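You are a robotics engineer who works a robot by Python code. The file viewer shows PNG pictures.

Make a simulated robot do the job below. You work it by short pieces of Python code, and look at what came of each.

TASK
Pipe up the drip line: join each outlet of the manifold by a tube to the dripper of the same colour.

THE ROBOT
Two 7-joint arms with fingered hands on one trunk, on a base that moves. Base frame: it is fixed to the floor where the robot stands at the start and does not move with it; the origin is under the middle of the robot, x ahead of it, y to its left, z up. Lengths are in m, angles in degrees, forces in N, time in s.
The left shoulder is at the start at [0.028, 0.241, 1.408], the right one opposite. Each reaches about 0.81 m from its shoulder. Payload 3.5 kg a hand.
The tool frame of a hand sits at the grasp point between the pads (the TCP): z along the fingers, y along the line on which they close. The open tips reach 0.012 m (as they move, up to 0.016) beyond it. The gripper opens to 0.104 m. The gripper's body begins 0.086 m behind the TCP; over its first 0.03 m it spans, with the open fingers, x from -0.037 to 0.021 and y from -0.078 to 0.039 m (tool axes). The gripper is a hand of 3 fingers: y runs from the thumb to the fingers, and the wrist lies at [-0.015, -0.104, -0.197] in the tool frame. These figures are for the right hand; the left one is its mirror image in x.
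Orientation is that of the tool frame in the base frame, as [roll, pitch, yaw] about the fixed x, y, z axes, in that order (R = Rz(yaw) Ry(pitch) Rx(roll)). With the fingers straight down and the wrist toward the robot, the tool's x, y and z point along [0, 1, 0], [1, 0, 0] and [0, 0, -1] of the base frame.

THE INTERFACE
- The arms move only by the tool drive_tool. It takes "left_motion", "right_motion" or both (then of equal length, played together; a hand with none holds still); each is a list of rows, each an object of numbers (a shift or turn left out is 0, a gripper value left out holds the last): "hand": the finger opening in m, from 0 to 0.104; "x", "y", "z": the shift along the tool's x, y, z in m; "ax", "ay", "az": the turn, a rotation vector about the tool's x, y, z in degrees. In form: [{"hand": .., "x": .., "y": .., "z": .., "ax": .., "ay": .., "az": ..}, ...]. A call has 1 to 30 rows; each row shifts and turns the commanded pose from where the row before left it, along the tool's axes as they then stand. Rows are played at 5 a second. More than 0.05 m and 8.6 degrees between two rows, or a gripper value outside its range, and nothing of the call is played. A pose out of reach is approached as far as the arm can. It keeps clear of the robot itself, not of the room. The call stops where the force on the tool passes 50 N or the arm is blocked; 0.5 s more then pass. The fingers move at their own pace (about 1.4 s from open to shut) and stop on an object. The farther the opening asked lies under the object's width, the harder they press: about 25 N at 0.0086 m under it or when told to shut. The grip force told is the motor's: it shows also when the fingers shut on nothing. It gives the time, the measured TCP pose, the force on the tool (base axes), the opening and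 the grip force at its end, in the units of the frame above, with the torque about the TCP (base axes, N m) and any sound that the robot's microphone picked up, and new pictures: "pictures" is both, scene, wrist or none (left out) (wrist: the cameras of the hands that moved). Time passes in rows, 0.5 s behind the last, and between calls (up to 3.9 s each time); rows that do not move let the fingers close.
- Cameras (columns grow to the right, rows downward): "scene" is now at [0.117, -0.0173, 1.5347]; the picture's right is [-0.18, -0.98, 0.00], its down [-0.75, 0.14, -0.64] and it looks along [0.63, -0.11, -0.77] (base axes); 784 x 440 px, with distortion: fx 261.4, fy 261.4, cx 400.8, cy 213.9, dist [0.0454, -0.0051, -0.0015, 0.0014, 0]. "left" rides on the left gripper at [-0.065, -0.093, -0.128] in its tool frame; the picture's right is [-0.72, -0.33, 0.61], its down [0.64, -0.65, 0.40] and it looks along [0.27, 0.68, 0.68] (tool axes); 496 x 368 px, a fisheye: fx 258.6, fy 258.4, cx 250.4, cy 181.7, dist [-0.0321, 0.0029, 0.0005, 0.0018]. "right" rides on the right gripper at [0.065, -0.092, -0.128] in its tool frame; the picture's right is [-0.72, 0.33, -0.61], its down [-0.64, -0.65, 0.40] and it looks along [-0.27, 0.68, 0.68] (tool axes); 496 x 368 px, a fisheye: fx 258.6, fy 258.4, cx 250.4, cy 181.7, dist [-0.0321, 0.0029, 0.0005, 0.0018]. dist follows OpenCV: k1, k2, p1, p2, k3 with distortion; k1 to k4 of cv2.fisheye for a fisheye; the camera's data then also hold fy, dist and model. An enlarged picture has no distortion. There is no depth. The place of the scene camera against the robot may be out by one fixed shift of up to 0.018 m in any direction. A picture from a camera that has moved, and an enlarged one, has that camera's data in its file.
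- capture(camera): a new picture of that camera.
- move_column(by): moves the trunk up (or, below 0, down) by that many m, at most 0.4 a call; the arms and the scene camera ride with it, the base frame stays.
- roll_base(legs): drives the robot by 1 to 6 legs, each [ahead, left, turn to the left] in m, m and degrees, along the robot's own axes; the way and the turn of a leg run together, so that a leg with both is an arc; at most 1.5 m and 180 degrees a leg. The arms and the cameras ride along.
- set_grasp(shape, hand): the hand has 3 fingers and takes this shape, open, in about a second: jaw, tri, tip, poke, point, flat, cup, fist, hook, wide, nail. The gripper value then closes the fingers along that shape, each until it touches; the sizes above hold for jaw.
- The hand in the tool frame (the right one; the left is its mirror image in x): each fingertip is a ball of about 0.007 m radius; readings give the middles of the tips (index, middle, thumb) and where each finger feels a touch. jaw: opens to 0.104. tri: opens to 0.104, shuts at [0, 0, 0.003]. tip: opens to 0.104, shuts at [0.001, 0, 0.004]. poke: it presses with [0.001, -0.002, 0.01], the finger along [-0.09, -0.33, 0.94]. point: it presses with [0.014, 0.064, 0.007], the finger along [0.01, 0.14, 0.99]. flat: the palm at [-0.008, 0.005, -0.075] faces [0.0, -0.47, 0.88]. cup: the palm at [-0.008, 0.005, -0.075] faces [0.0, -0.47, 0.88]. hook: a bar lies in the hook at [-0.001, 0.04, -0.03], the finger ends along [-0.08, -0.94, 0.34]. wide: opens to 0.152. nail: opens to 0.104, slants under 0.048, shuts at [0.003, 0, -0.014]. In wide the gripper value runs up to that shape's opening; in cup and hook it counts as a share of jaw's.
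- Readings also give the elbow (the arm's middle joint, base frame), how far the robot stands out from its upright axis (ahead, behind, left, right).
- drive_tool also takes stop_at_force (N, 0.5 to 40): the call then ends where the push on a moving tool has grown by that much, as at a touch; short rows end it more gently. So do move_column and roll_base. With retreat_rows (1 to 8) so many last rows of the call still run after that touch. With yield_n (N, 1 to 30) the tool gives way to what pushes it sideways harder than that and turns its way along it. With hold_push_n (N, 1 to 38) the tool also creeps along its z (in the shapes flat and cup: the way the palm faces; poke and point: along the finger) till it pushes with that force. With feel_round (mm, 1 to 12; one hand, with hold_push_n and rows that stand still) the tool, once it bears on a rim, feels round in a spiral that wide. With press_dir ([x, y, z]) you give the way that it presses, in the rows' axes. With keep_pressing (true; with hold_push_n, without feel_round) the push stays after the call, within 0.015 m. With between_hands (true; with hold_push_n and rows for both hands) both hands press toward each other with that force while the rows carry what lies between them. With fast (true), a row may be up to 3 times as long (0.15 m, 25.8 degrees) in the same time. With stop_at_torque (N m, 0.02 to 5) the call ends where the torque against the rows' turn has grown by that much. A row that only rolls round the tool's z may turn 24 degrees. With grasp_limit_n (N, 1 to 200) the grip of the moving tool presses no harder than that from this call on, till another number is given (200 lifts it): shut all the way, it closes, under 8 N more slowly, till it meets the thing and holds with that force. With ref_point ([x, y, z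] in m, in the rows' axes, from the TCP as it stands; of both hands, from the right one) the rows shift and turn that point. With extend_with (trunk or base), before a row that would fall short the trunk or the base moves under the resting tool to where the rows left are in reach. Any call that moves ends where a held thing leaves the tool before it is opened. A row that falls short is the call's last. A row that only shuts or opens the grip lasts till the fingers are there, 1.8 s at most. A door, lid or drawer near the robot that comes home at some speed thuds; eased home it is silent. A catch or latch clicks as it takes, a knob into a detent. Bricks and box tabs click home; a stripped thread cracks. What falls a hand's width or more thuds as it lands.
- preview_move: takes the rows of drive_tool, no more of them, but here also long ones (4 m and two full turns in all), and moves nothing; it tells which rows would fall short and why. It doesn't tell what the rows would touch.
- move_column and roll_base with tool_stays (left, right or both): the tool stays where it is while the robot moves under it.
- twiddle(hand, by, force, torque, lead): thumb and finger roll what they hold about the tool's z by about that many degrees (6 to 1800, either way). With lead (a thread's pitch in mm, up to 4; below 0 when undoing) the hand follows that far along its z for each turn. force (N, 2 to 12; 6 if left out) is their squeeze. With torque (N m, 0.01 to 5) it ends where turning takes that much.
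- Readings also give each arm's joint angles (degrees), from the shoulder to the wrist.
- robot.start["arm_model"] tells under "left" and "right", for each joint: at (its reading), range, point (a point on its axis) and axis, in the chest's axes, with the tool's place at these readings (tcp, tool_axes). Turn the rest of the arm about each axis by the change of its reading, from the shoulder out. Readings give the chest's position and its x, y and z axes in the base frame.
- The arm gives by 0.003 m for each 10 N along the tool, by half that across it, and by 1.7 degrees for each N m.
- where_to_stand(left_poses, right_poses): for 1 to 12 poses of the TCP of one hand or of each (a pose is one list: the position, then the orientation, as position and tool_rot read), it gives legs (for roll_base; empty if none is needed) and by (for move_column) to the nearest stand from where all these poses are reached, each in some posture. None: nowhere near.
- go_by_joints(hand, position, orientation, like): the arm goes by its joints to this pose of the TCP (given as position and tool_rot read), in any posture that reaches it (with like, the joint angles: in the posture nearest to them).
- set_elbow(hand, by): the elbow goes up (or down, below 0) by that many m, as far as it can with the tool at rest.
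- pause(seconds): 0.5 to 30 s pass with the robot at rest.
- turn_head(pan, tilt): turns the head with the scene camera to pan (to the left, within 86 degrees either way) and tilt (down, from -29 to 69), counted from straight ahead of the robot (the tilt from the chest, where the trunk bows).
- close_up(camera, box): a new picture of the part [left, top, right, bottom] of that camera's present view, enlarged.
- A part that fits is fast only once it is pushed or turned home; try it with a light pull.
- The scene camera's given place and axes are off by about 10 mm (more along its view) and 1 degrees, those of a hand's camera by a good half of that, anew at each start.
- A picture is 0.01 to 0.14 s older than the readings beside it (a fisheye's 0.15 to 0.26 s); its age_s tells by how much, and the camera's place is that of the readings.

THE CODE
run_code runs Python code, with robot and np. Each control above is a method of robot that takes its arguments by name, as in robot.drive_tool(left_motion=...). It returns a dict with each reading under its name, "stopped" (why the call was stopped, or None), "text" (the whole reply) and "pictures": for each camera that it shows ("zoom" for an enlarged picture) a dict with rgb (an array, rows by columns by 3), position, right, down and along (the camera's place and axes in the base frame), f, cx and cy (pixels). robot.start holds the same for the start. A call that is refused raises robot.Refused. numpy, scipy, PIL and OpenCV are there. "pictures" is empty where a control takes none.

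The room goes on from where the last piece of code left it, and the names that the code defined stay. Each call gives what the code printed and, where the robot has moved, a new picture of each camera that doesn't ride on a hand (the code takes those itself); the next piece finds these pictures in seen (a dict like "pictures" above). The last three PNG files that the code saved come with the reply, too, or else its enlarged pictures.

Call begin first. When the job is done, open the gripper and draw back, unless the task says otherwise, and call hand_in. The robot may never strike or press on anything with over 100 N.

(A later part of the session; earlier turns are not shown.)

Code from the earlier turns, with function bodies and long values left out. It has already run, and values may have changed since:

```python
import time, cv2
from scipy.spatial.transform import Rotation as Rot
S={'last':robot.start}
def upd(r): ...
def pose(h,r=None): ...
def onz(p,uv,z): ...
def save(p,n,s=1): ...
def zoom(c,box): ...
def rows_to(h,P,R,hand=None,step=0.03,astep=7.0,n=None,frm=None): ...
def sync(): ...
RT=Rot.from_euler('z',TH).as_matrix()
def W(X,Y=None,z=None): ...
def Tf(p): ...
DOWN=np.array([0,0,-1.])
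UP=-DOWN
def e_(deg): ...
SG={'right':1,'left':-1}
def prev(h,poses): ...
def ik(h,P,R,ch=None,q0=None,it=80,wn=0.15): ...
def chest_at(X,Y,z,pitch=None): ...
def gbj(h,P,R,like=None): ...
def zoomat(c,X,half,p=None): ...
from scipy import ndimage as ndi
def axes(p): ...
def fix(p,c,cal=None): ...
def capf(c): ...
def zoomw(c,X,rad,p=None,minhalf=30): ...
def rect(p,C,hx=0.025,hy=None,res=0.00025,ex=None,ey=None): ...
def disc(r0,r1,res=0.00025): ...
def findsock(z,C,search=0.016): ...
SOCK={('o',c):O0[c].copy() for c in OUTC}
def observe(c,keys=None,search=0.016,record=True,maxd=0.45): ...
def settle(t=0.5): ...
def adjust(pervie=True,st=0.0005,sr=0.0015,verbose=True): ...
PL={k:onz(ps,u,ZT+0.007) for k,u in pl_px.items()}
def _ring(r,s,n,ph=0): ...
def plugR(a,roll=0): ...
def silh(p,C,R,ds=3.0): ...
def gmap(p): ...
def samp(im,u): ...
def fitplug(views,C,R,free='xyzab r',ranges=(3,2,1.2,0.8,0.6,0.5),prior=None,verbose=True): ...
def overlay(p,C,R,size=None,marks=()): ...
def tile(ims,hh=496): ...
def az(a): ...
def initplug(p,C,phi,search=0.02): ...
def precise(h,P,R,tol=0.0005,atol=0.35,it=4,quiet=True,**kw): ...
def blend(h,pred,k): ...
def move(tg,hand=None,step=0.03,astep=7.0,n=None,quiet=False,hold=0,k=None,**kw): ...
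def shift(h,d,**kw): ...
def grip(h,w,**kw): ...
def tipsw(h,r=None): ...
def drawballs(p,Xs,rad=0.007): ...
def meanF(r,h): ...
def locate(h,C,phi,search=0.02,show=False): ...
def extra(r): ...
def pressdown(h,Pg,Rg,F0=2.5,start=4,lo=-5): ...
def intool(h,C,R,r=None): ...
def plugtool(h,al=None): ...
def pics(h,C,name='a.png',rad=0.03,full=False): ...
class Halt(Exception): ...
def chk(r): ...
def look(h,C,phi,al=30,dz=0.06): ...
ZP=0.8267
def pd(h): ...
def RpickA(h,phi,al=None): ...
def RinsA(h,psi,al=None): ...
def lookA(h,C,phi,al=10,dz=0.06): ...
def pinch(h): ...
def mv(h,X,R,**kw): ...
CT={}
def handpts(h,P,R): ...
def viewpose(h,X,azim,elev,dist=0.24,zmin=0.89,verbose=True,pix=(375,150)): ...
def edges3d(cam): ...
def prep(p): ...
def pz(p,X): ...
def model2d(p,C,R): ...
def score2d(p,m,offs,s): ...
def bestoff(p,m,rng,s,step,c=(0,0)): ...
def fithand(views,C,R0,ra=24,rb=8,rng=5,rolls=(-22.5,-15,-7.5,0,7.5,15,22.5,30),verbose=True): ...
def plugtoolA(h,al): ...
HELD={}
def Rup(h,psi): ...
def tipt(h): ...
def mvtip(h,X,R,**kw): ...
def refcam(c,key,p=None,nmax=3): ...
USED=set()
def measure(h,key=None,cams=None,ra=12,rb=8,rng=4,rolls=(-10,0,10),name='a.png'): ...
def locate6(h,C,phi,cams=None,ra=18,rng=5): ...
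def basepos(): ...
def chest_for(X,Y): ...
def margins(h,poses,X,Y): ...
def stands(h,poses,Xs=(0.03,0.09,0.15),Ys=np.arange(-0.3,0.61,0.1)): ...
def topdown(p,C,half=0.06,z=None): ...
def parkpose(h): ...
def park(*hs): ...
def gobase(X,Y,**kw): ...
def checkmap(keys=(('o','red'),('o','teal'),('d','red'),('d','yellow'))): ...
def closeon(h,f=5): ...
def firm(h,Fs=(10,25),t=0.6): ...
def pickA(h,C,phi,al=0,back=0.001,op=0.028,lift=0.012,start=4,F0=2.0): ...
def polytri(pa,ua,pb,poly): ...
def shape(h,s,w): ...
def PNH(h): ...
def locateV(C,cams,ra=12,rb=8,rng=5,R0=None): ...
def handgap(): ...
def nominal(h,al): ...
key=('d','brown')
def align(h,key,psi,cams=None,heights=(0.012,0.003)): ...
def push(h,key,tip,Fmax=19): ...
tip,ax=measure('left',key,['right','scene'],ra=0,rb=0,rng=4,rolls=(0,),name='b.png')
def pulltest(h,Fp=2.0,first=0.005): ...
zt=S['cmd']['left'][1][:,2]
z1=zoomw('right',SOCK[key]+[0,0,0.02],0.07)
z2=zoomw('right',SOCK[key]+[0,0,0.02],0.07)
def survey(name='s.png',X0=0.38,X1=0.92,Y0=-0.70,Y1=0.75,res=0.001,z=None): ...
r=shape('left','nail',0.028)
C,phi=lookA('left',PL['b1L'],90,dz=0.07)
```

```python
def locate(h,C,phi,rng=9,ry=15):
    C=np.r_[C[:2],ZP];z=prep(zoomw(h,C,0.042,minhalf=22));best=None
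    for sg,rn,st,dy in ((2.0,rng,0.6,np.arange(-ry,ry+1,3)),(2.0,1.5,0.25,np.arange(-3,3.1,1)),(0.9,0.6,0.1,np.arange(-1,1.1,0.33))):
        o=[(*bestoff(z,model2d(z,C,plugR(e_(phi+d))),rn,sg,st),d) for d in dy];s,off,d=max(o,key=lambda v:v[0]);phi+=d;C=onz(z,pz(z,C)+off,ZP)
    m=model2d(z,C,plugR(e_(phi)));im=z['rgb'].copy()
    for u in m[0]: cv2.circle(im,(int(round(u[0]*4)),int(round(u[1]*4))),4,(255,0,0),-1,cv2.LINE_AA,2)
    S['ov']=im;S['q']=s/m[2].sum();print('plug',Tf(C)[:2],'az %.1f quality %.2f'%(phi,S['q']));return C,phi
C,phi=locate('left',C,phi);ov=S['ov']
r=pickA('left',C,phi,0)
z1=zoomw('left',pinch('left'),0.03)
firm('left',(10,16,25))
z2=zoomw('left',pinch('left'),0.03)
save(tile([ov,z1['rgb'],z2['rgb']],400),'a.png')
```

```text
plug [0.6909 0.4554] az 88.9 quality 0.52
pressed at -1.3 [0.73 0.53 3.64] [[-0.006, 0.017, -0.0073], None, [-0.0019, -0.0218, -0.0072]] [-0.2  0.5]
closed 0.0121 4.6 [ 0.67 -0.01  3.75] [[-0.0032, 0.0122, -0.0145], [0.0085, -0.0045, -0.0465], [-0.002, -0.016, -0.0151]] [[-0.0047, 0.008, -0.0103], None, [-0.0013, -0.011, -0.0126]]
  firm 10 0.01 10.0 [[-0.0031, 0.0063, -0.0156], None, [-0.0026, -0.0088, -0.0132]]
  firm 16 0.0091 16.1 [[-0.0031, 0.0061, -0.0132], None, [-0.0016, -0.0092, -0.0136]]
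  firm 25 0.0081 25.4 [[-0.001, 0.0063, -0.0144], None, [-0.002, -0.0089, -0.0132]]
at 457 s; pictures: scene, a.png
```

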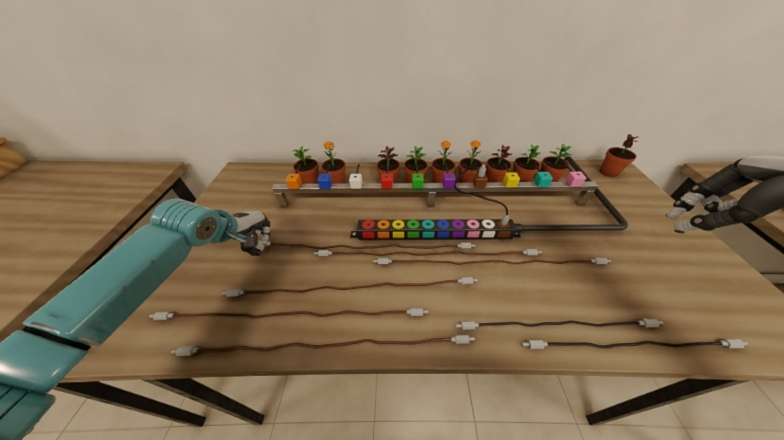

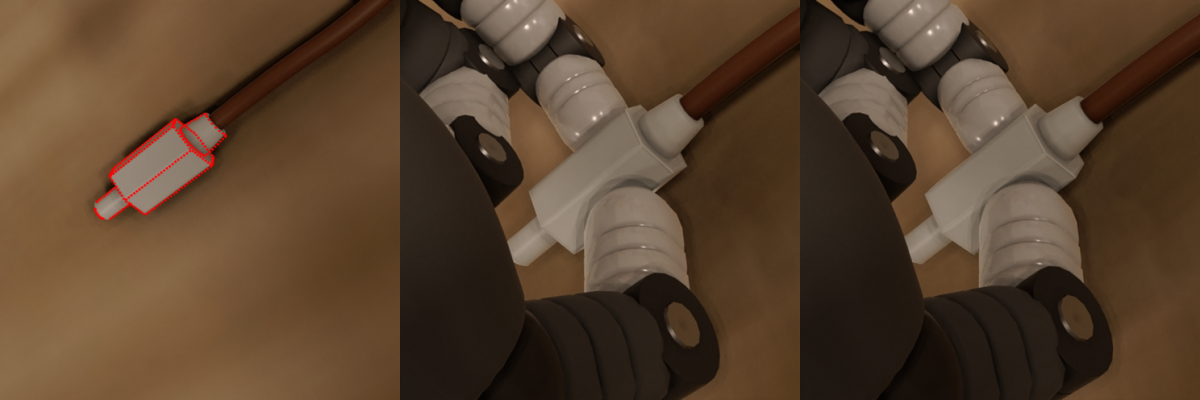

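```python
def swivel(h,C,phi,al=50,hgt=0.0028,f=9):
    X=np.r_[pinch(h)[:2],ZP+hgt];firm(h,(f,),t=0.2)
    mv(h,X,RpickA(h,phi,0),step=0.005)
    log=[]
    for a in (12,24,36,44,al):
        r=mv(h,X,RpickA(h,phi,a),astep=3,hold=2,k=0);F=meanF(r,h);log.append((a,float(F[2].round(1))))
        if F[2]>6: X=X+[0,0,0.001]
    print('swivel',log,r.get(h+'_touch'))
    r=firm(h,(25,),t=0.4);mv(h,X+[0,0,0.02],RpickA(h,phi,al),step=0.007);nominal(h,al-8)
swivel('left',C,phi)
r=mv('left',pinch('left')+RT@np.array([-0.03,-0.03,0.10]),RpickA('left',phi,30),step=0.02)
r=mv('left',W(0.62,0.33,0.98),RinsA('left',-70,42),astep=6,hold=2,quiet=False);print(r['left_joint angles'])
tip,ax=measure('left',None,['left','scene'],ra=18,rolls=(-15,0,15))
```

```text
firm 9 0.0081 10.4 [[-0.0025, 0.0062, -0.0149], None, [-0.0032, -0.0096, -0.0127]]
swivel [(12, 1.0), (24, 1.9), (36, 3.3), (44, 3.2), (50, 2.4)] [[-0.0017, 0.0056, -0.0131], None, [-0.0028, -0.0078, -0.015]]
  firm 25 0.0079 25.1 [[-0.0006, 0.0062, -0.0121], None, [-0.0019, -0.0078, -0.0154]]
t=471.8 stopped=None
 left p=[0.6831, 0.0311, 0.9696] rot=[179.7, 48.1, 104.5] F=[0.2, 0.0, -0.7] T=[0.04, -0.02, 0.01] w=0.0067 g=25.0 err [0.7 1.1 0.8] ['left_touch: [[-0.0011, 0.005, -0.011], -, [-0.0028, -0.0082, -0.0136]]']
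[16.3, 25.3, 2.4, 119.9, 41.2, -69.5, 51.9]
handfit [ 13.8 -10.8  13.6] scores [42. 42.] alts [(84, [14.0, -13.0, 13.0]), (57, [19.0, -1.0, 12.0]), (54, [18.0, -7.0, -12.0])] ray miss mm [0.3 0.3]
  in tool [ -0.8   0.1 -12.8] alpha 24.7 tilt deg [-8.2 15. ]
at 472 s; pictures: scene, a.png
```

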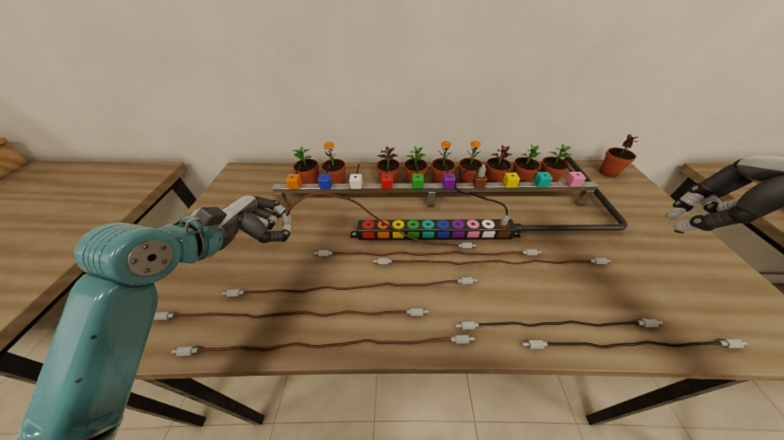

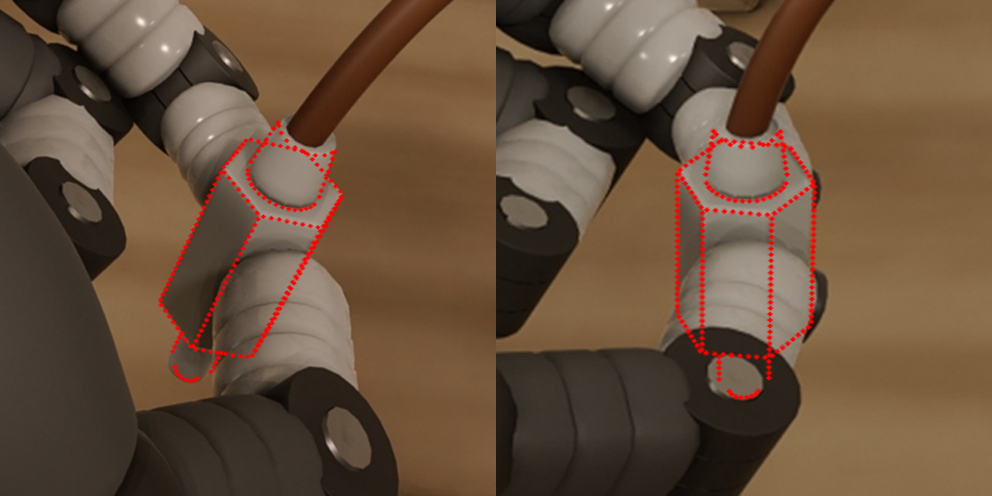

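```python
nominal('left',28)
Rc=RinsA('left',-75,28)
for P in (W(0.60,0.10,1.31),W(0.62,-0.47,1.31)): 
    print(Tf(P));stands('left',[(P-Rc@PNH('left'),Rc)],Xs=(0.10,),Ys=np.arange(-0.6,0.21,0.1))
r=mv('left',W(0.61,0.2,1.13),Rc,step=0.025);r=mv('left',W(0.60,0.12,1.31),Rc,step=0.025,hold=3,quiet=False);print(r['left_joint angles'])
r=upd(robot.turn_head(pan=0,tilt=30))
```

```text
[0.6  0.1  1.31]
X 0.1 -0.6:-99 -0.5:-99 -0.4:28 -0.3:40 -0.2:37 -0.1:27 -0.0:24 0.1:27 0.2:28
[ 0.62 -0.47  1.31]
X 0.1 -0.6:28 -0.5:30 -0.4:30 -0.3:17 -0.2:2 -0.1:-99 -0.0:-99 0.1:-99 0.2:-99
t=476.6 stopped=None
 left p=[0.6419, -0.181, 1.3014] rot=[-179.9, 62.2, 99.4] F=[0.1, -0.9, 0.6] T=[0.03, -0.02, -0.01] w=0.0069 g=25.2 err [ 0.3 -1.3 -0. ] ['left_touch: [[-0.0005, 0.0051, -0.0111], -, [-0.0027, -0.0088, -0.0141]]']
[78.8, 12.4, -27.0, 117.6, 42.8, -97.9, 100.3]
at 478 s; pictures: scene
```

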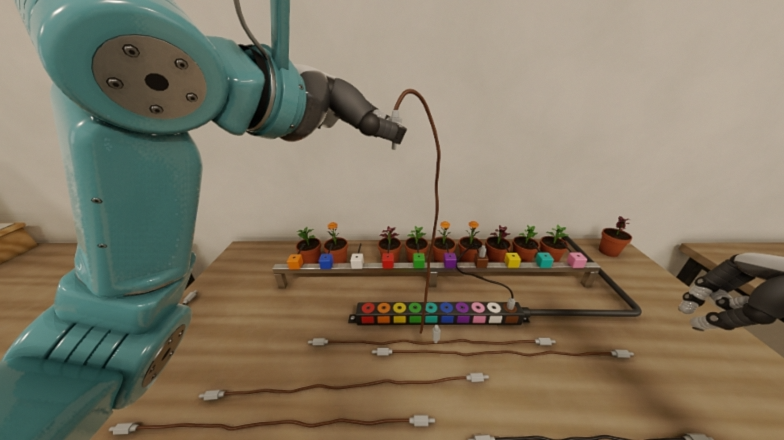

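```python
tip,ax=measure('left',None,['left','scene'],ra=12,rolls=(-15,0,15),name='b.png')
gobase(0.12,-0.40);r=upd(robot.turn_head(pan=0,tilt=45))
Rc=Rup('left',-70)
r=mv('left',W(0.665,-0.52,1.30),Rc,step=0.015,hold=4);print(r['left_joint angles'])
def laypath(h,A,B,R,n=6,bulge=0.07):
    for t in np.linspace(0,1,n+1)[1:]:
        X=A+(B-A)*t;d=B-A;hd=np.r_[d[:2],0]/np.linalg.norm(d[:2]);X=X+(hd+UP)/2**.5*bulge*4*t*(1-t)
        r=mv(h,X,R,step=0.02)
    return r
r=laypath('left',W(0.665,-0.52,1.30),W(0.70,-0.11,0.95),Rc,bulge=0.06);print(r['left_joint angles'])
save(zoomw('scene',W(0.66,-0.36,0.85),0.2),'a.png')
```

```text
handfit [ 1.3 -9.8  3.8] scores [41. 39.] alts [(79, [1.0, -10.0, 4.0]), (74, [2.0, -10.0, 11.0]), (56, [0.0, -4.0, 3.0])] ray miss mm [0.4 0.4]
  in tool [ -2.   -4.1 -15.3] alpha 21.7 tilt deg [-9.1  3.6]
base (array([ 0.1143, -0.3995]), -0.6000000000000005) None ['left_touch: [[0.0001, 0.0054, -0.01], -, [-0.0004, -0.0084, -0.0143]]']
[87.2, 4.4, -52.6, 99.5, 25.0, -73.7, 114.6]
[69.1, 65.2, -94.2, 86.5, 56.5, 19.1, 89.8]
at 501 s; pictures: scene, b.png, a.png
```

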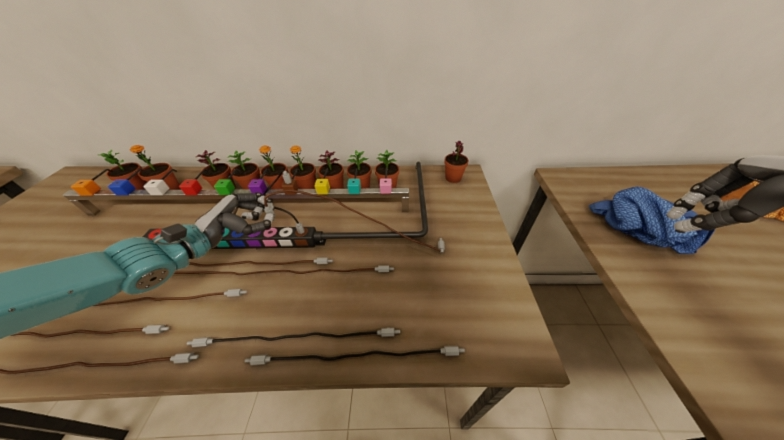

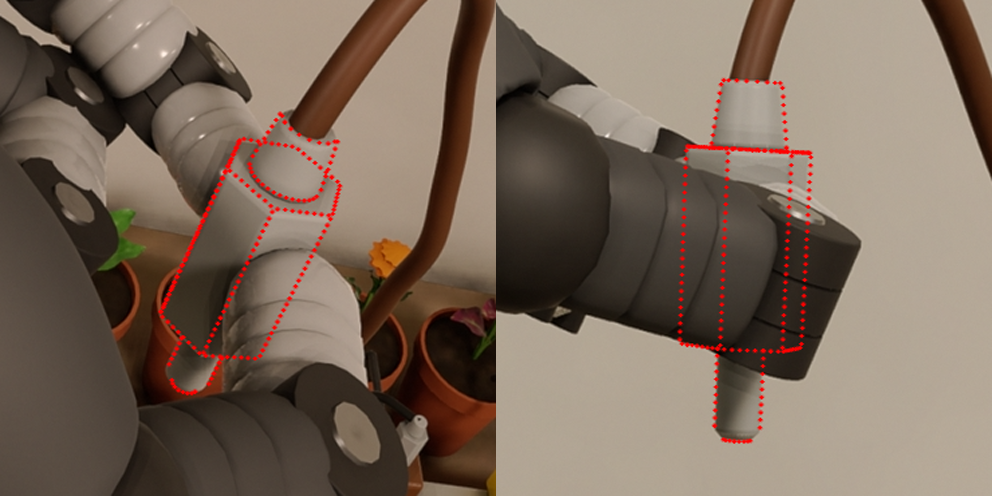

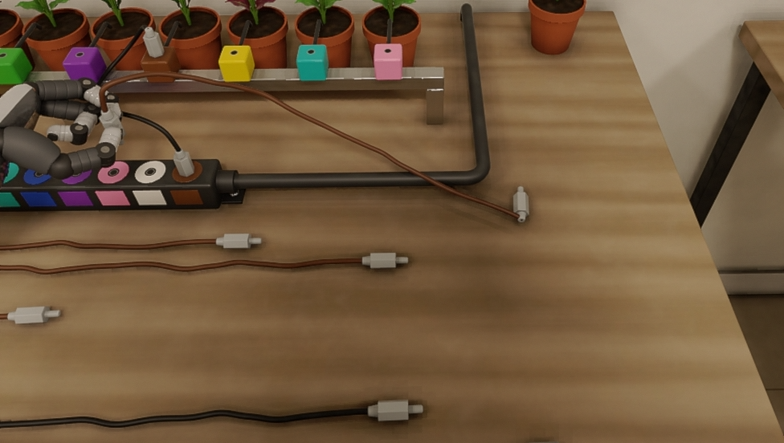

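```python
def other(h): return 'left' if h=='right' else 'right'
def viewpose(h,X,azim,elev,dist=0.30,zmin=0.90,pix=(375,150),obst=()):
    cp=X+dist*(np.cos(np.radians(elev))*e_(azim)+np.sin(np.radians(elev))*UP);v=(X-cp)/dist
    u=np.array([(pix[0]-250.4)*-SG[h],pix[1]-181.7])/258.6;th=np.linalg.norm(u);dc=np.r_[np.sin(th)*u/th,np.cos(th)];dt=CT[h][1]@dc
    R0=Rot.align_vectors([v],[dt])[0].as_matrix();best=[];op,orad=handpts(other(h),*S['cmd'][other(h)])
    for a in range(0,360,15):
        R=Rot.from_rotvec(v*np.radians(a)).as_matrix()@R0;P=cp-R@CT[h][0];pts,rad=handpts(h,P,R);T=Tf(pts)
        if (pts[:,2]-rad<np.where(T[:,0]+rad>0.80,1.04,np.where(T[:,0]+rad>0.66,zmin+0.07,zmin))).any(): continue
        if (np.linalg.norm(pts[:,None]-op[None],axis=2)-rad[:,None]-orad[None]).min()<0.06: continue
        if len(obst) and (np.linalg.norm(pts[:,None]-np.array(obst)[None],axis=2)-rad[:,None]).min()<0.035: continue
        q,e,m,el=ik(h,P,R,it=40,q0=[35,45,-35,100,40,-50,20.])
        if e<1e-3 and el[2]>0.97: best.append((min(m,35)-0.1*np.degrees(Rot.from_matrix(pose(h)[1].T@R).magnitude()),a,m,P,R,q))
    best.sort(key=lambda b:-b[0])
    if not best: raise Halt('no view pose')
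    print('view',Tf(best[0][3]).round(3),'margin',round(best[0][2]))
    return best[0][3],best[0][4]
def observer(h,key,azim,elev=24,dist=0.30,**kw):
    P,R=viewpose(h,SOCK[key]+[0,0,0.02],azim,elev,dist,**kw);t=prev(h,[(P+[0,0,0.05],R),(P,R)])
    if 'every row' not in t: print(t);raise Halt('observer path')
    chk(move({h:(P+[0,0,0.05],R)},hand={h:0.01},quiet=True));r=chk(move({h:(P,R)},hold=3,quiet=True,stop_at_force=5));print('observer joints',r[h+'_joint angles'])
key=('o','white');psi=-50
gobase(0.11,-0.25,tool_stays='left')
r=mvtip('left',SOCK[key]+[0,0,0.035],Rup('left',psi),step=0.015,astep=5,quiet=False);print(r['left_joint angles'])
observer('right',key,-135)
tip,ax=measure('left',key,ra=12,rolls=(-15,0,15))
```

```text
base (array([ 0.1111, -0.3351]), -0.6000000000000005) None ['left_touch: [[-0.0013, 0.0043, -0.0104], -, [-0.0024, -0.0096, -0.0148]]', 'cut short: leg 1']
t=505.0 stopped=None
 left p=[0.7509, -0.4176, 0.9148] rot=[159.6, 66.6, 102.6] F=[0.3, 0.4, -0.2] T=[0.02, 0.0, 0.03] w=0.0067 g=24.2 err [-0.9  1.   2. ] ['left_touch: [[-0.0024, 0.0056, -0.012], -, [-0.0021, -0.0076, -0.0136]]']
[17.1, 19.8, -7.8, 94.9, 27.5, -24.3, 63.7]
view [ 0.684 -0.246  0.992] margin 34
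observer joints [58.6, 13.6, -67.2, 98.9, 5.1, -43.7, 13.2]
  left ref None None
  right ref ('o', 'white') [ 0.2 -0.3 -0.1]
  scene ref ('o', 'white') [0.1 0.2 0.2]
handfit [ 5.9  3.9 12.7] scores [34. 49. 43.] alts [(123, [5.0, 3.0, 11.0]), (109, [6.0, 4.0, 20.0]), (98, [-4.0, -8.0, 21.0])] ray miss mm [0.8 0.3 0.5]
  referenced views 2 miss [0.02 0.02] shift [ 1.   0.3 -0.1]
  in tool [ -1.5  -0.9 -13.9] alpha 19.2 tilt deg [3.6 6.3] tip-socket mm [ 4.9  4.9 36.6]
at 512 s; pictures: scene, a.png
```

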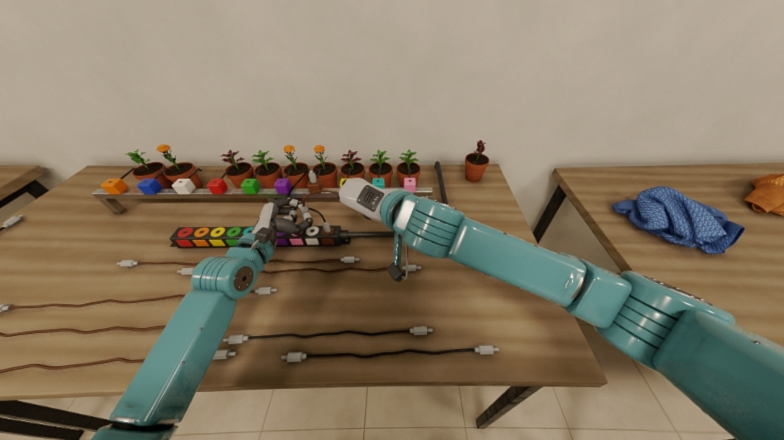

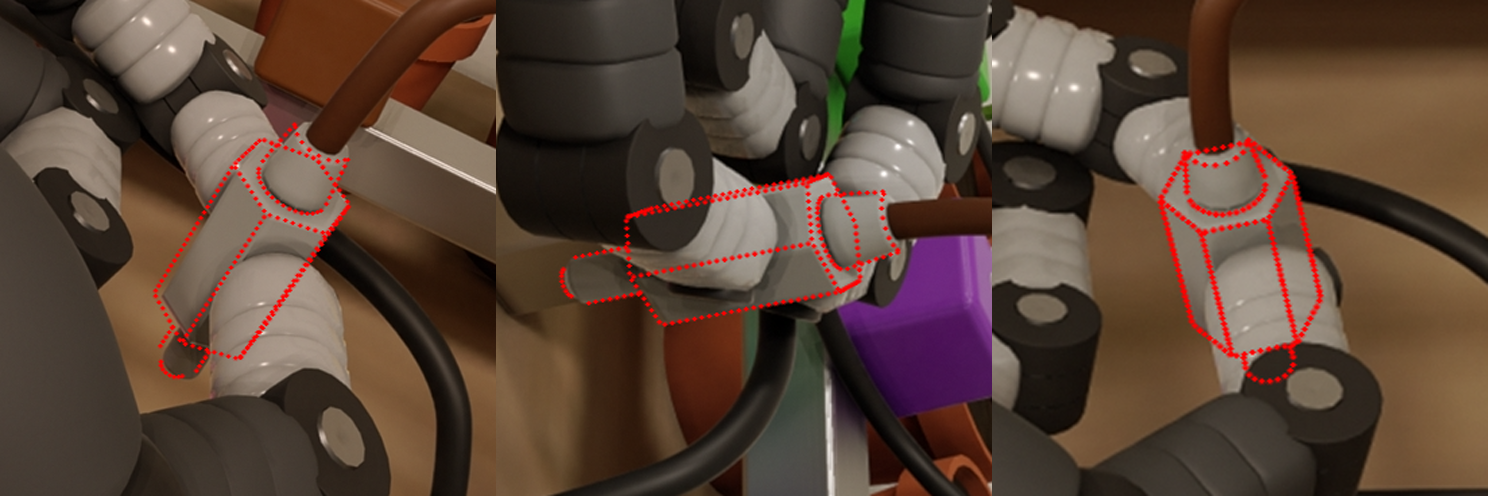

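```python
print(HELD['left'][1][:,0])
tip,ax=align('left',key,psi)
off=(tip-SOCK[key]);assert np.linalg.norm(off[:2])<0.003
snap=push('left',key,tip);print(S['last'].get('left_touch'))
tip,ax=measure('left',key,ra=0,rb=0,rng=4,rolls=(0,),name='b.png')
import os;os.remove('c.png')
```

```text
[ 0.9439 -0.0228  0.3294]
  left ref None None
  right ref ('o', 'white') [ 0.3 -0.4 -0. ]
  scene ref None None
handfit [ 0.2  0.3 -2.6] scores [36. 44. 42.] alts [(121, [-3.0, -2.0, -3.0]), (121, [-3.0, -2.0, -3.0]), (121, [-1.0, -1.0, -2.0])] ray miss mm [0.6 0.1 0.5]
  in tool [ -2.8  -1.3 -13.5] alpha 19.3 tilt deg [0.3 0.3] tip-socket mm [-1.  -0.2 13.7]
  left ref None None
  right ref None None
  scene ref None None
handfit [-0.6 -0.3  0.7] scores [54. 56. 45.] alts [] ray miss mm [1.  0.4 0.5]
  in tool [ -2.   -1.5 -14.2] alpha 19.5 tilt deg [-0.1 -0.3] tip-socket mm [ 0.2 -0.5  1.9]
0:0.4(0.4,0.2) 2:1.8(-0.5,-0.5) 4:2.1(-0.6,-0.9) 6:4.7(-0.9,-1.0) 8:4.6(-1.9,-1.5) 10:5.6(-1.6,-1.9) 12:7.0(-2.4,-1.7) 13:9.1(-3.1,-0.8) 15:10.6(-4.0,-1.0) 16:12.2(-4.2,-0.9) 18:13.9(-3.4,-0.8) 19:15.2(-3.0,-1.9) 21:17.0(-3.3,-3.2) 22:19.0(-3.1,-2.4) 24:19.9(-4.2,-2.8) grip 25.2
[[-0.0038, 0.0058, -0.0124], [0.0194, 0.0231, -0.0286], [-0.005, -0.0076, -0.0163]]
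  left ref None None
  right ref None None
  scene ref None None
handfit [-2.6 -5.4 -8.7] scores [58. 42. 39.] alts [] ray miss mm [0.8 0.7 1.3]
  in tool [ -6.   -0.4 -15.8] alpha 17.3 tilt deg [-4.5 -2.1] tip-socket mm [-1.  -0.5 -6.9]
at 525 s; pictures: scene, a.png, b.png
```

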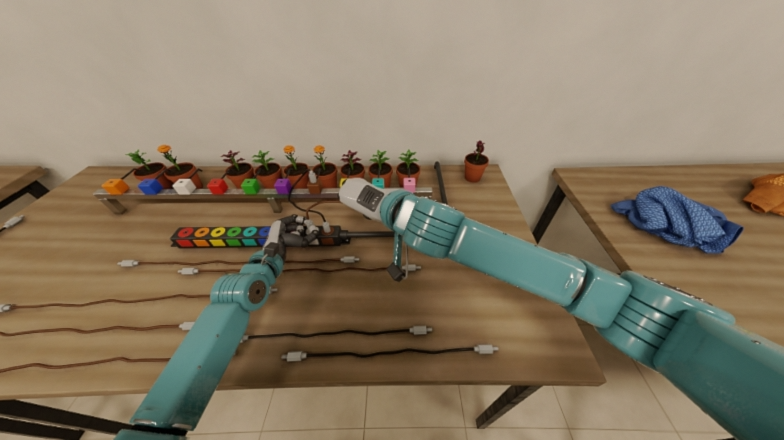

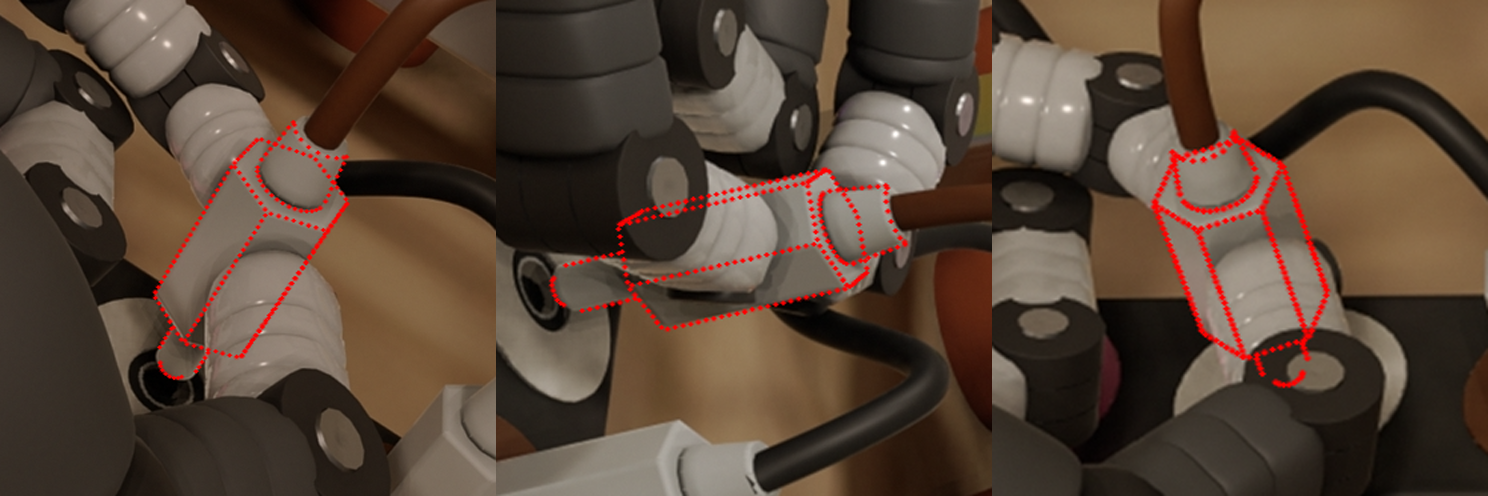

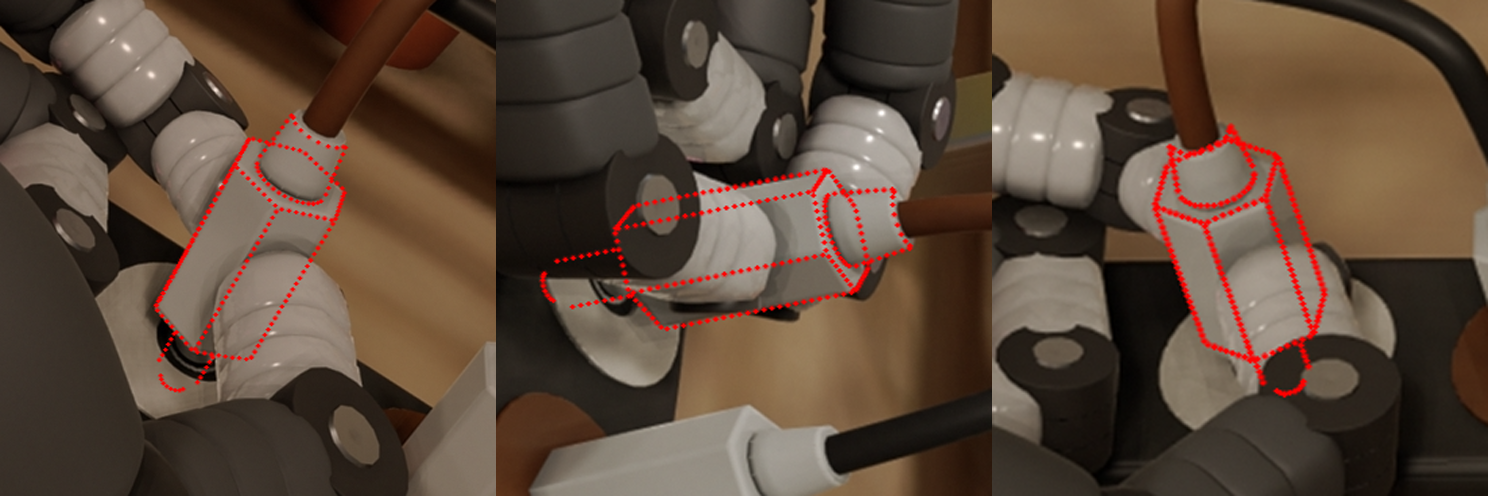

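```python
def unload(h,Ft=3.5):
    for i in range(12):
        F=meanF(S['last'],h)[2]
        if F<Ft: break
        P,R=S['cmd'][h];d=min(0.004,max(0.001,(F-Ft)*0.0006));upd(robot.drive_tool(**{h+'_motion':rows_to(h,P+[0,0,d],R,n=1)+[{'x':0.0}]*2}));S['cmd'][h]=(P+[0,0,d],R)
    print('unloaded',meanF(S['last'],h)@RT,S['last'].get(h+'_touch'))
def leanup(h,deg,f=9):
    firm(h,(f,),t=0.2);P,R=S['cmd'][h];X=P+R@PNH(h);log=[]
    for a in np.linspace(0,deg,4)[1:]:
        Rn=R@Rot.from_euler('y',SG[h]*a,degrees=True).as_matrix()
        r=upd(robot.drive_tool(**{h+'_motion':rows_to(h,X-Rn@PNH(h),Rn,n=3)+[{'x':0.0}]*2}));S['cmd'][h]=(X-Rn@PNH(h),Rn);log.append((meanF(r,h)@RT).round(1))
    print('lean',*log,'z axis',Rn[:,2]@RT);firm(h,(25,),t=0.4)
    HELD[h]=(HELD[h][0],Rot.from_euler('y',-SG[h]*deg,degrees=True).as_matrix()@HELD[h][1])
print(S['cmd']['left'][1][:,2]@RT,(S['cmd']['left'][1]@Rot.from_euler('y',-20,degrees=True).as_matrix())[:,2]@RT)
unload('left')
```

```text
[ 0.6065 -0.7233 -0.33  ] [ 0.6361 -0.7715  0.0127]
unloaded [-1.1162 -1.4257  3.38  ] [[-0.003, 0.0062, -0.0133], None, [-0.0043, -0.0071, -0.0151]]
at 528 s; pictures: scene
```

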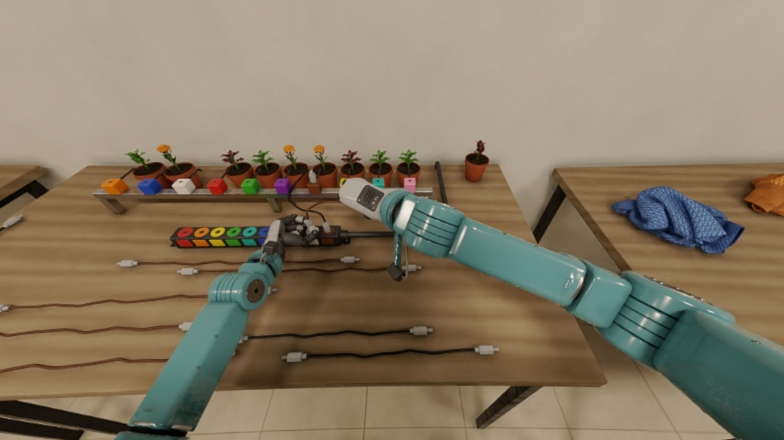

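```python
def leanup(h,deg,f=9):
    firm(h,(f,),t=0.2);P,R=S['cmd'][h];X=P+R@PNH(h);log=[]
    for a in np.linspace(0,deg,4)[1:]:
        Rn=R@Rot.from_euler('y',-SG[h]*a,degrees=True).as_matrix()
        r=upd(robot.drive_tool(**{h+'_motion':rows_to(h,X-Rn@PNH(h),Rn,n=3)+[{'x':0.0}]*2}));S['cmd'][h]=(X-Rn@PNH(h),Rn);log.append((meanF(r,h)@RT).round(1))
    print('lean',*log,'z axis',Rn[:,2]@RT);firm(h,(25,),t=0.4)
    HELD[h]=(HELD[h][0],Rot.from_euler('y',SG[h]*deg,degrees=True).as_matrix()@HELD[h][1])
leanup('left',25)
tip,ax=measure('left',key,ra=12,rb=8,rng=4,rolls=(-10,10))
```

```text
firm 9 0.0068 10.2 [[-0.0027, 0.0062, -0.0125], None, [-0.0039, -0.0081, -0.0146]]
lean [-2.5 -1.   4.4] [-3.  -1.   3.8] [-2.6 -1.8  2.6] z axis [ 0.4679 -0.5422 -0.6979]
  firm 25 0.0065 25.4 [[-0.0022, 0.0044, -0.0112], None, [-0.0054, -0.0087, -0.0125]]
  left ref None None
  right ref None None
  scene ref None None
handfit [ 1.9 -0.4 -0.8] scores [33. 47. 31.] alts [(111, [2.0, -0.0, -1.0]), (111, [1.0, -1.0, -1.0]), (92, [3.0, 3.0, -0.0])] ray miss mm [1.5 0.5 1.2]
  in tool [ -5.4  -1.9 -14.8] alpha 40.4 tilt deg [-6.  -0.5] tip-socket mm [-1.8 -0.9 -7.1]
at 533 s; pictures: scene, a.png
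```

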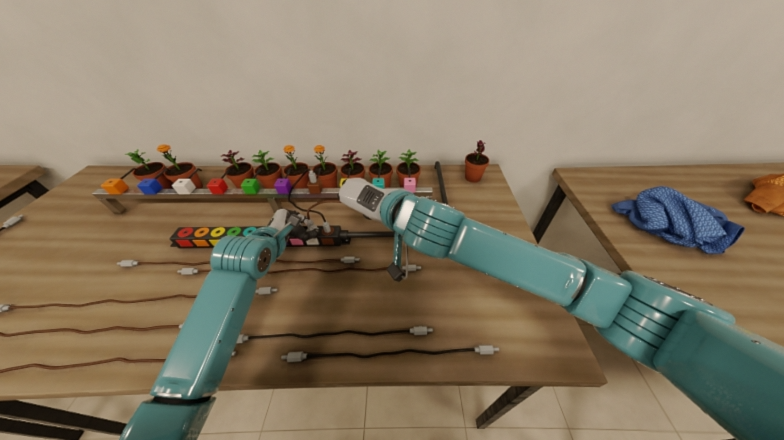

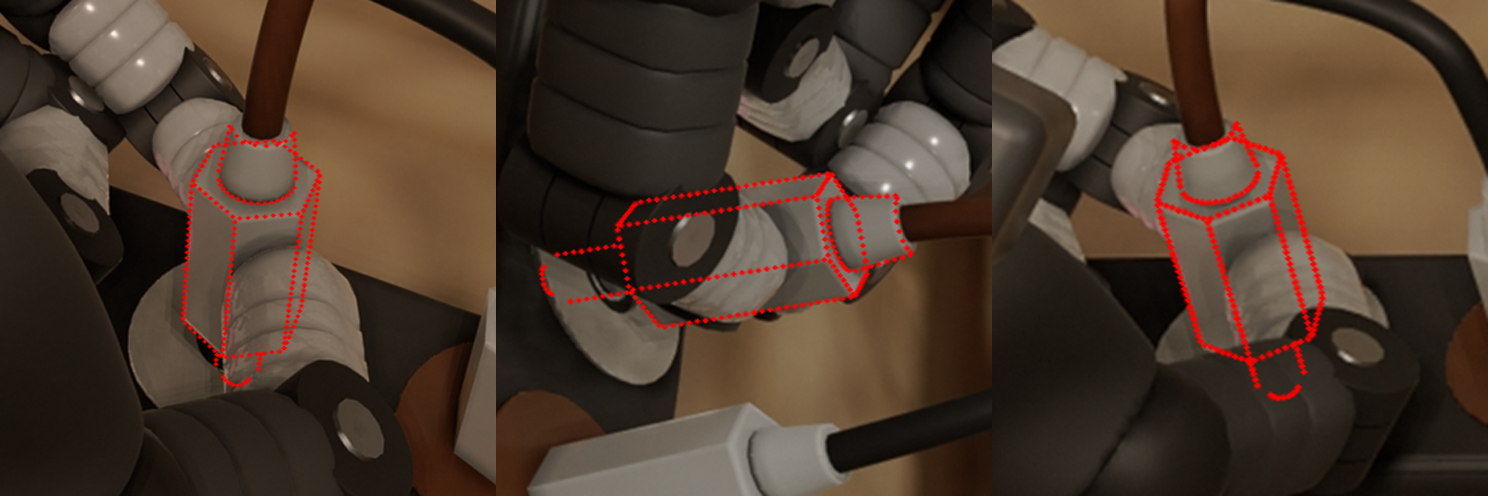

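```python
def press(h,dep,Fmax=19,maxdep=32,early=True):
    log=[];snap=False;F=meanF(S['last'],h)
    while dep<maxdep:
        st=2.0 if dep<10 else 1.5;lat=np.r_[F[:2],0];n=np.linalg.norm(lat);lat=lat/n*min(0.0008,0.0003*(n-0.8)) if n>0.8 and dep>1 else lat*0
        P,R=S['cmd'][h];Pn=P+lat+[0,0,-st/1000];r=upd(robot.drive_tool(**{h+'_motion':rows_to(h,Pn,R,n=1)+[{'x':0.0}]*2}));S['cmd'][h]=(Pn,R)
        dep+=st;F=meanF(r,h);f=F@RT;log.append('%.0f:%.1f(%.0f,%.0f)'%(dep,f[2],f[0],f[1]));tc=r.get(h+'_touch') or [None]*3
        if r['stopped']: sync();print(log);raise Halt(r['stopped'])
        if 'snap' in r['text']: snap=True;log.append('SNAP');break
        if 'heard' in r['text']: print(extra(r))
        if tc[1] is not None and F[2]>12: log.append('middle finger touches');break
        if F[2]>Fmax or (early and dep<6 and F[2]>6.5): break
    print(' '.join(log),'grip',r[h+'_grasp_force'])
    if snap:
        P,R=S['cmd'][h];Pn=P+[0,0,-0.002];r=upd(robot.drive_tool(**{h+'_motion':rows_to(h,Pn,R,n=1)+[{'x':0.0}]*2}));S['cmd'][h]=(Pn,R)
    return snap
def push(h,key,tip,Fmax=19):
    d=SOCK[key]-tip;chk(shift(h,[d[0],d[1],0],hold=2,quiet=True,k=0));return press(h,-(tip-SOCK[key])[2]*1000,Fmax)
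snap=press('left',9,early=False);print(S['last'].get('left_touch'))
tip,ax=measure('left',key,ra=6,rb=0,rng=4,rolls=(0,))
```

```text
11:5.9(-1,1) 12:7.2(-1,-0) 14:9.9(-1,-1) 16:10.9(-1,-1) 17:12.4(-1,-1) 18:13.8(-2,-1) 20:16.5(-3,-2) 22:18.6(0,-0) 23:20.2(-0,-1) grip 24.6
[[-0.0019, 0.005, -0.0102], None, [-0.0065, -0.007, -0.0143]]
  left ref None None
  right ref None None
  scene ref None None
handfit [-0.1 -1.6 -0.7] scores [36. 42. 38.] alts [(116, [-0.0, -2.0, -1.0]), (116, [-0.0, -2.0, -0.0])] ray miss mm [0.4 0.6 0.9]
  in tool [ -5.9   1.6 -16.3] alpha 39.4 tilt deg [-6.5 -0.7] tip-socket mm [ 0.2  0.2 -8.7]
at 539 s; pictures: scene, a.png
```

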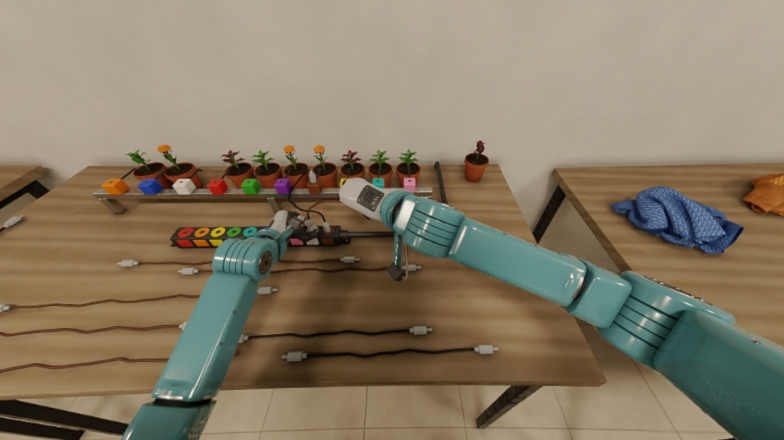

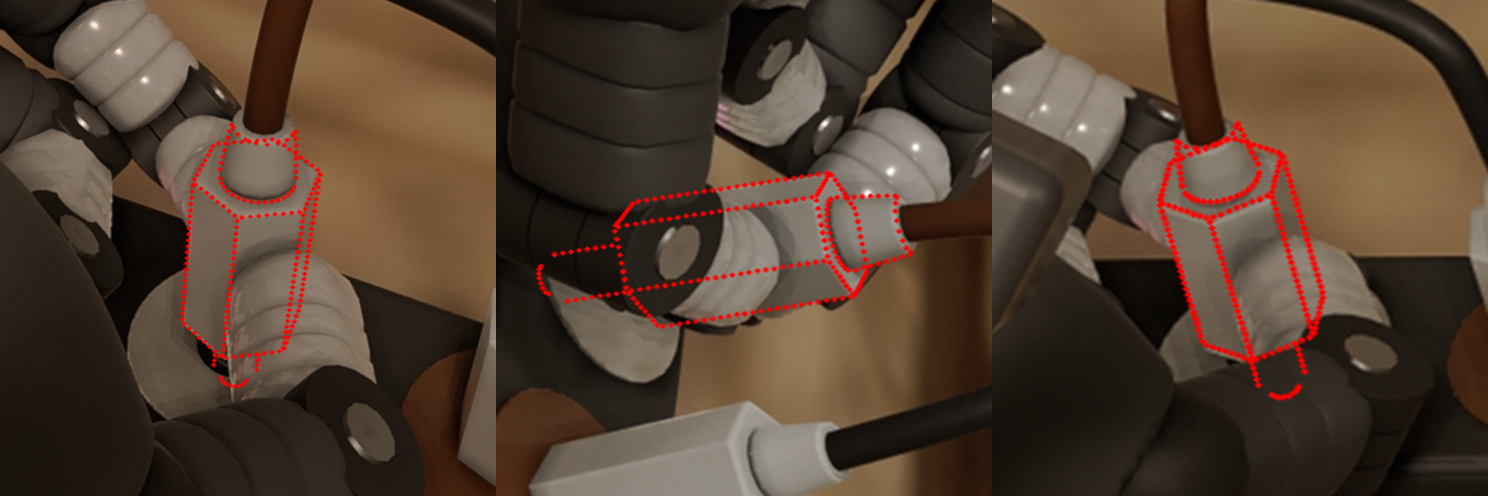

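```python
unload('left',4)
observer('right',key,-100,elev=20,dist=0.27)
tip,ax=measure('left',key,ra=6,rb=8,rng=4,rolls=(-8,8),name='b.png')
def straighten(h,key,ax,over=1.0):
    P,R=S['cmd'][h];rv=Rot.align_vectors([DOWN],[ax])[0].as_rotvec()*over;Q=Rot.from_rotvec(rv).as_matrix();pv=SOCK[key]+[0,0,-0.003]
    Pn=pv+Q@(P-pv);Rn=Q@R;r=upd(robot.drive_tool(**{h+'_motion':rows_to(h,Pn,Rn,n=4)+[{'x':0.0}]*2}));S['cmd'][h]=(Pn,Rn);print('straightened',np.degrees(np.linalg.norm(rv)).round(1),meanF(r,h)@RT)
straighten('left',key,ax)
tip,ax=measure('left',key,ra=6,rb=8,rng=4,rolls=(-8,8));os.remove('b.png')
```

```text
unloaded [ 2.5576 -0.8746  3.76  ] [[-0.0005, 0.0062, -0.0102], None, [-0.005, -0.0072, -0.0143]]
Traceback (most recent call last):
  File "code69", line 3, in <module>
    observer('right',key,-100,elev=20,dist=0.27)
    ~~~~~~~~^^^^^^^^^^^^^^^^^^^^^^^^^^^^^^^^^^^^
  File "code64", line 19, in observer
    P,R=viewpose(h,SOCK[key]+[0,0,0.02],azim,elev,dist,**kw);t=prev(h,[(P+[0,0,0.05],R),(P,R)])
        ~~~~~~~~^^^^^^^^^^^^^^^^^^^^^^^^^^^^^^^^^^^^^^^^^^^^
  File "code64", line 15, in viewpose
    if not best: raise Halt('no view pose')
                 ^^^^^^^^^^^^^^^^^^^^^^^^^^
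Halt: no view pose
at 542 s; pictures: scene
```

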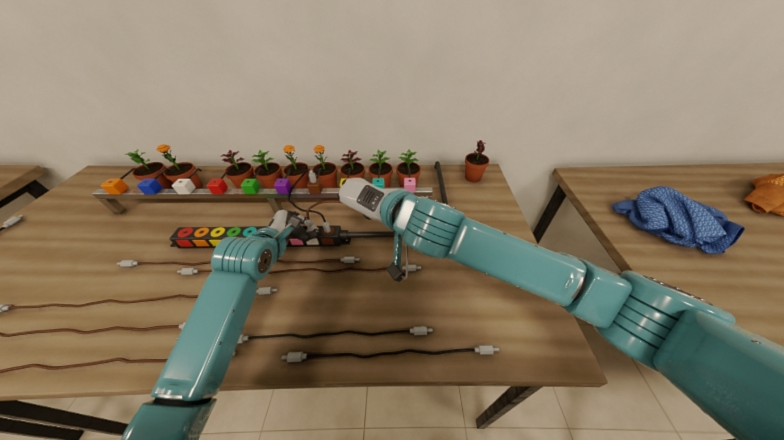

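```python
tip,ax=measure('left',key,ra=6,rb=8,rng=4,rolls=(-8,8))
def straighten(h,key,ax,over=1.0):
    P,R=S['cmd'][h];rv=Rot.align_vectors([DOWN],[ax])[0].as_rotvec()*over;Q=Rot.from_rotvec(rv).as_matrix();pv=SOCK[key]+[0,0,0.010]
    Pn=pv+Q@(P-pv);Rn=Q@R;r=upd(robot.drive_tool(**{h+'_motion':rows_to(h,Pn,Rn,n=4)+[{'x':0.0}]*2}));S['cmd'][h]=(Pn,Rn);print('straightened',np.degrees(np.linalg.norm(rv)).round(1),meanF(r,h)@RT,r[h+'_wrist_torque'])
straighten('left',key,ax)
tip,ax=measure('left',key,ra=6,rb=8,rng=4,rolls=(-8,8))
save(tile([v['rgb'] for v in S['vs']]),'a.png')
```

```text
left ref None None
  right ref None None
  scene ref None None
handfit [-0.6  2.5  0.4] scores [39. 43. 35.] alts [(117, [-1.0, 2.0, 1.0]), (114, [0.0, 5.0, 1.0]), (114, [0.0, 4.0, 1.0])] ray miss mm [1.4 0.9 0.9]
  in tool [ -6.4  -0.8 -17.8] alpha 41.5 tilt deg [-4.9 -1. ] tip-socket mm [-1.1 -1.3 -6.4]
straightened 5.0 [ 2.394 -0.539  3.9  ] [0.02, 0.01, 0.01]
  left ref None None
  right ref None None
  scene ref None None
handfit [-0.4 -3.7  0.6] scores [36. 44. 37.] alts [(118, [-0.0, -4.0, -0.0]), (116, [1.0, -0.0, -1.0]), (98, [3.0, 7.0, -0.0])] ray miss mm [0.9 0.5 0.9]
  in tool [ -5.2  -1.6 -16.5] alpha 39.3 tilt deg [-3.9 -0.6] tip-socket mm [-1.4 -2.  -6.3]
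at 543 s; pictures: scene, a.png
```

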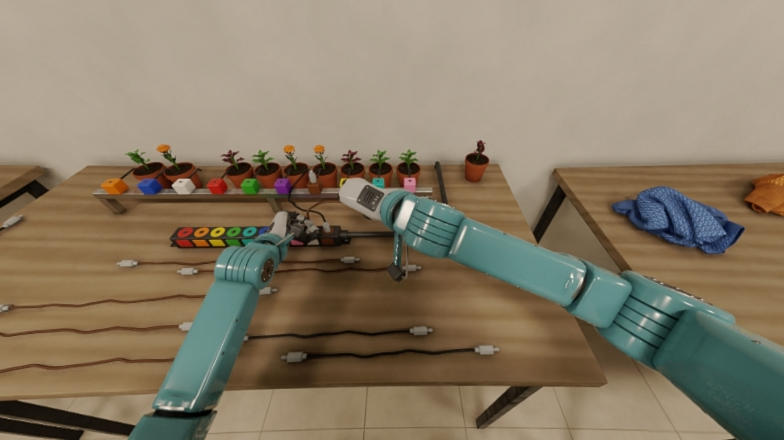

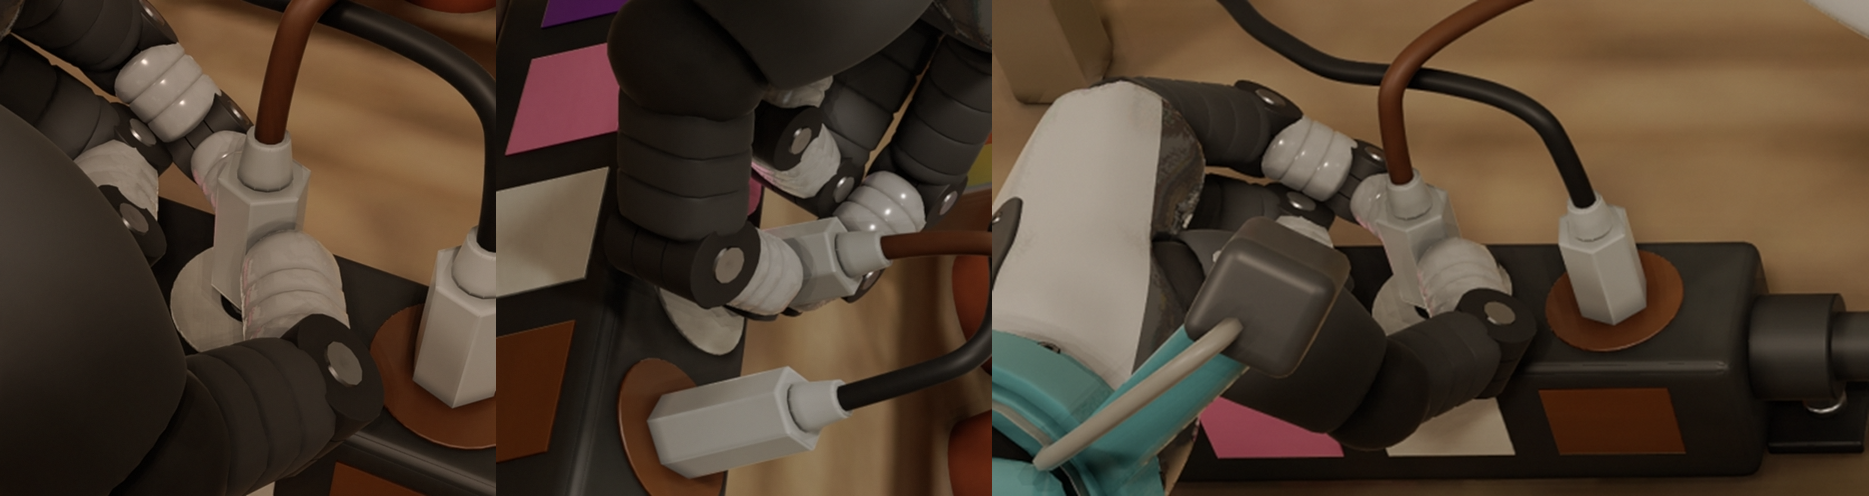

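```python
r=grip('left',0.022,grasp_limit_n=8)
z1=zoomw('scene',SOCK[key]+[0,0,0.02],0.035,minhalf=15)
psi=-50;Rl=RinsA('left',psi,45)
r=mv('left',SOCK[key]+[0,0,0.0205]+e_(0)*0.001,Rl,step=0.004,astep=2,hold=2)
T=tipsw('left');print('tips rel',((T-SOCK[key])@np.stack([e_(psi),e_(psi+90),UP],1)*1000).round(1))
z2=zoomw('left',SOCK[key]+[0,0,0.02],0.035);z3=zoomw('right',SOCK[key]+[0,0,0.02],0.035,minhalf=20)
save(tile([z1['rgb'],z2['rgb'],z3['rgb']],400),'a.png')
```

```text
t=546.1 stopped=None
 left p=[0.747, -0.4158, 0.8617] rot=[171.6, 47.6, 117.6] F=[0.7, -0.1, 0.2] T=[-0.01, 0.0, 0.0] w=0.0222 g=0.1 [[-0.002, 0.0183, -0.0135], [0.0093, -0.0035, -0.0466], [-0.0035, -0.0197, -0.0145]] []
tips rel [[  2.3  21.5  20.1]
 [-29.1  -0.3  35.4]
 [  2.6 -16.5  21.7]]
at 548 s; pictures: scene, a.png
```

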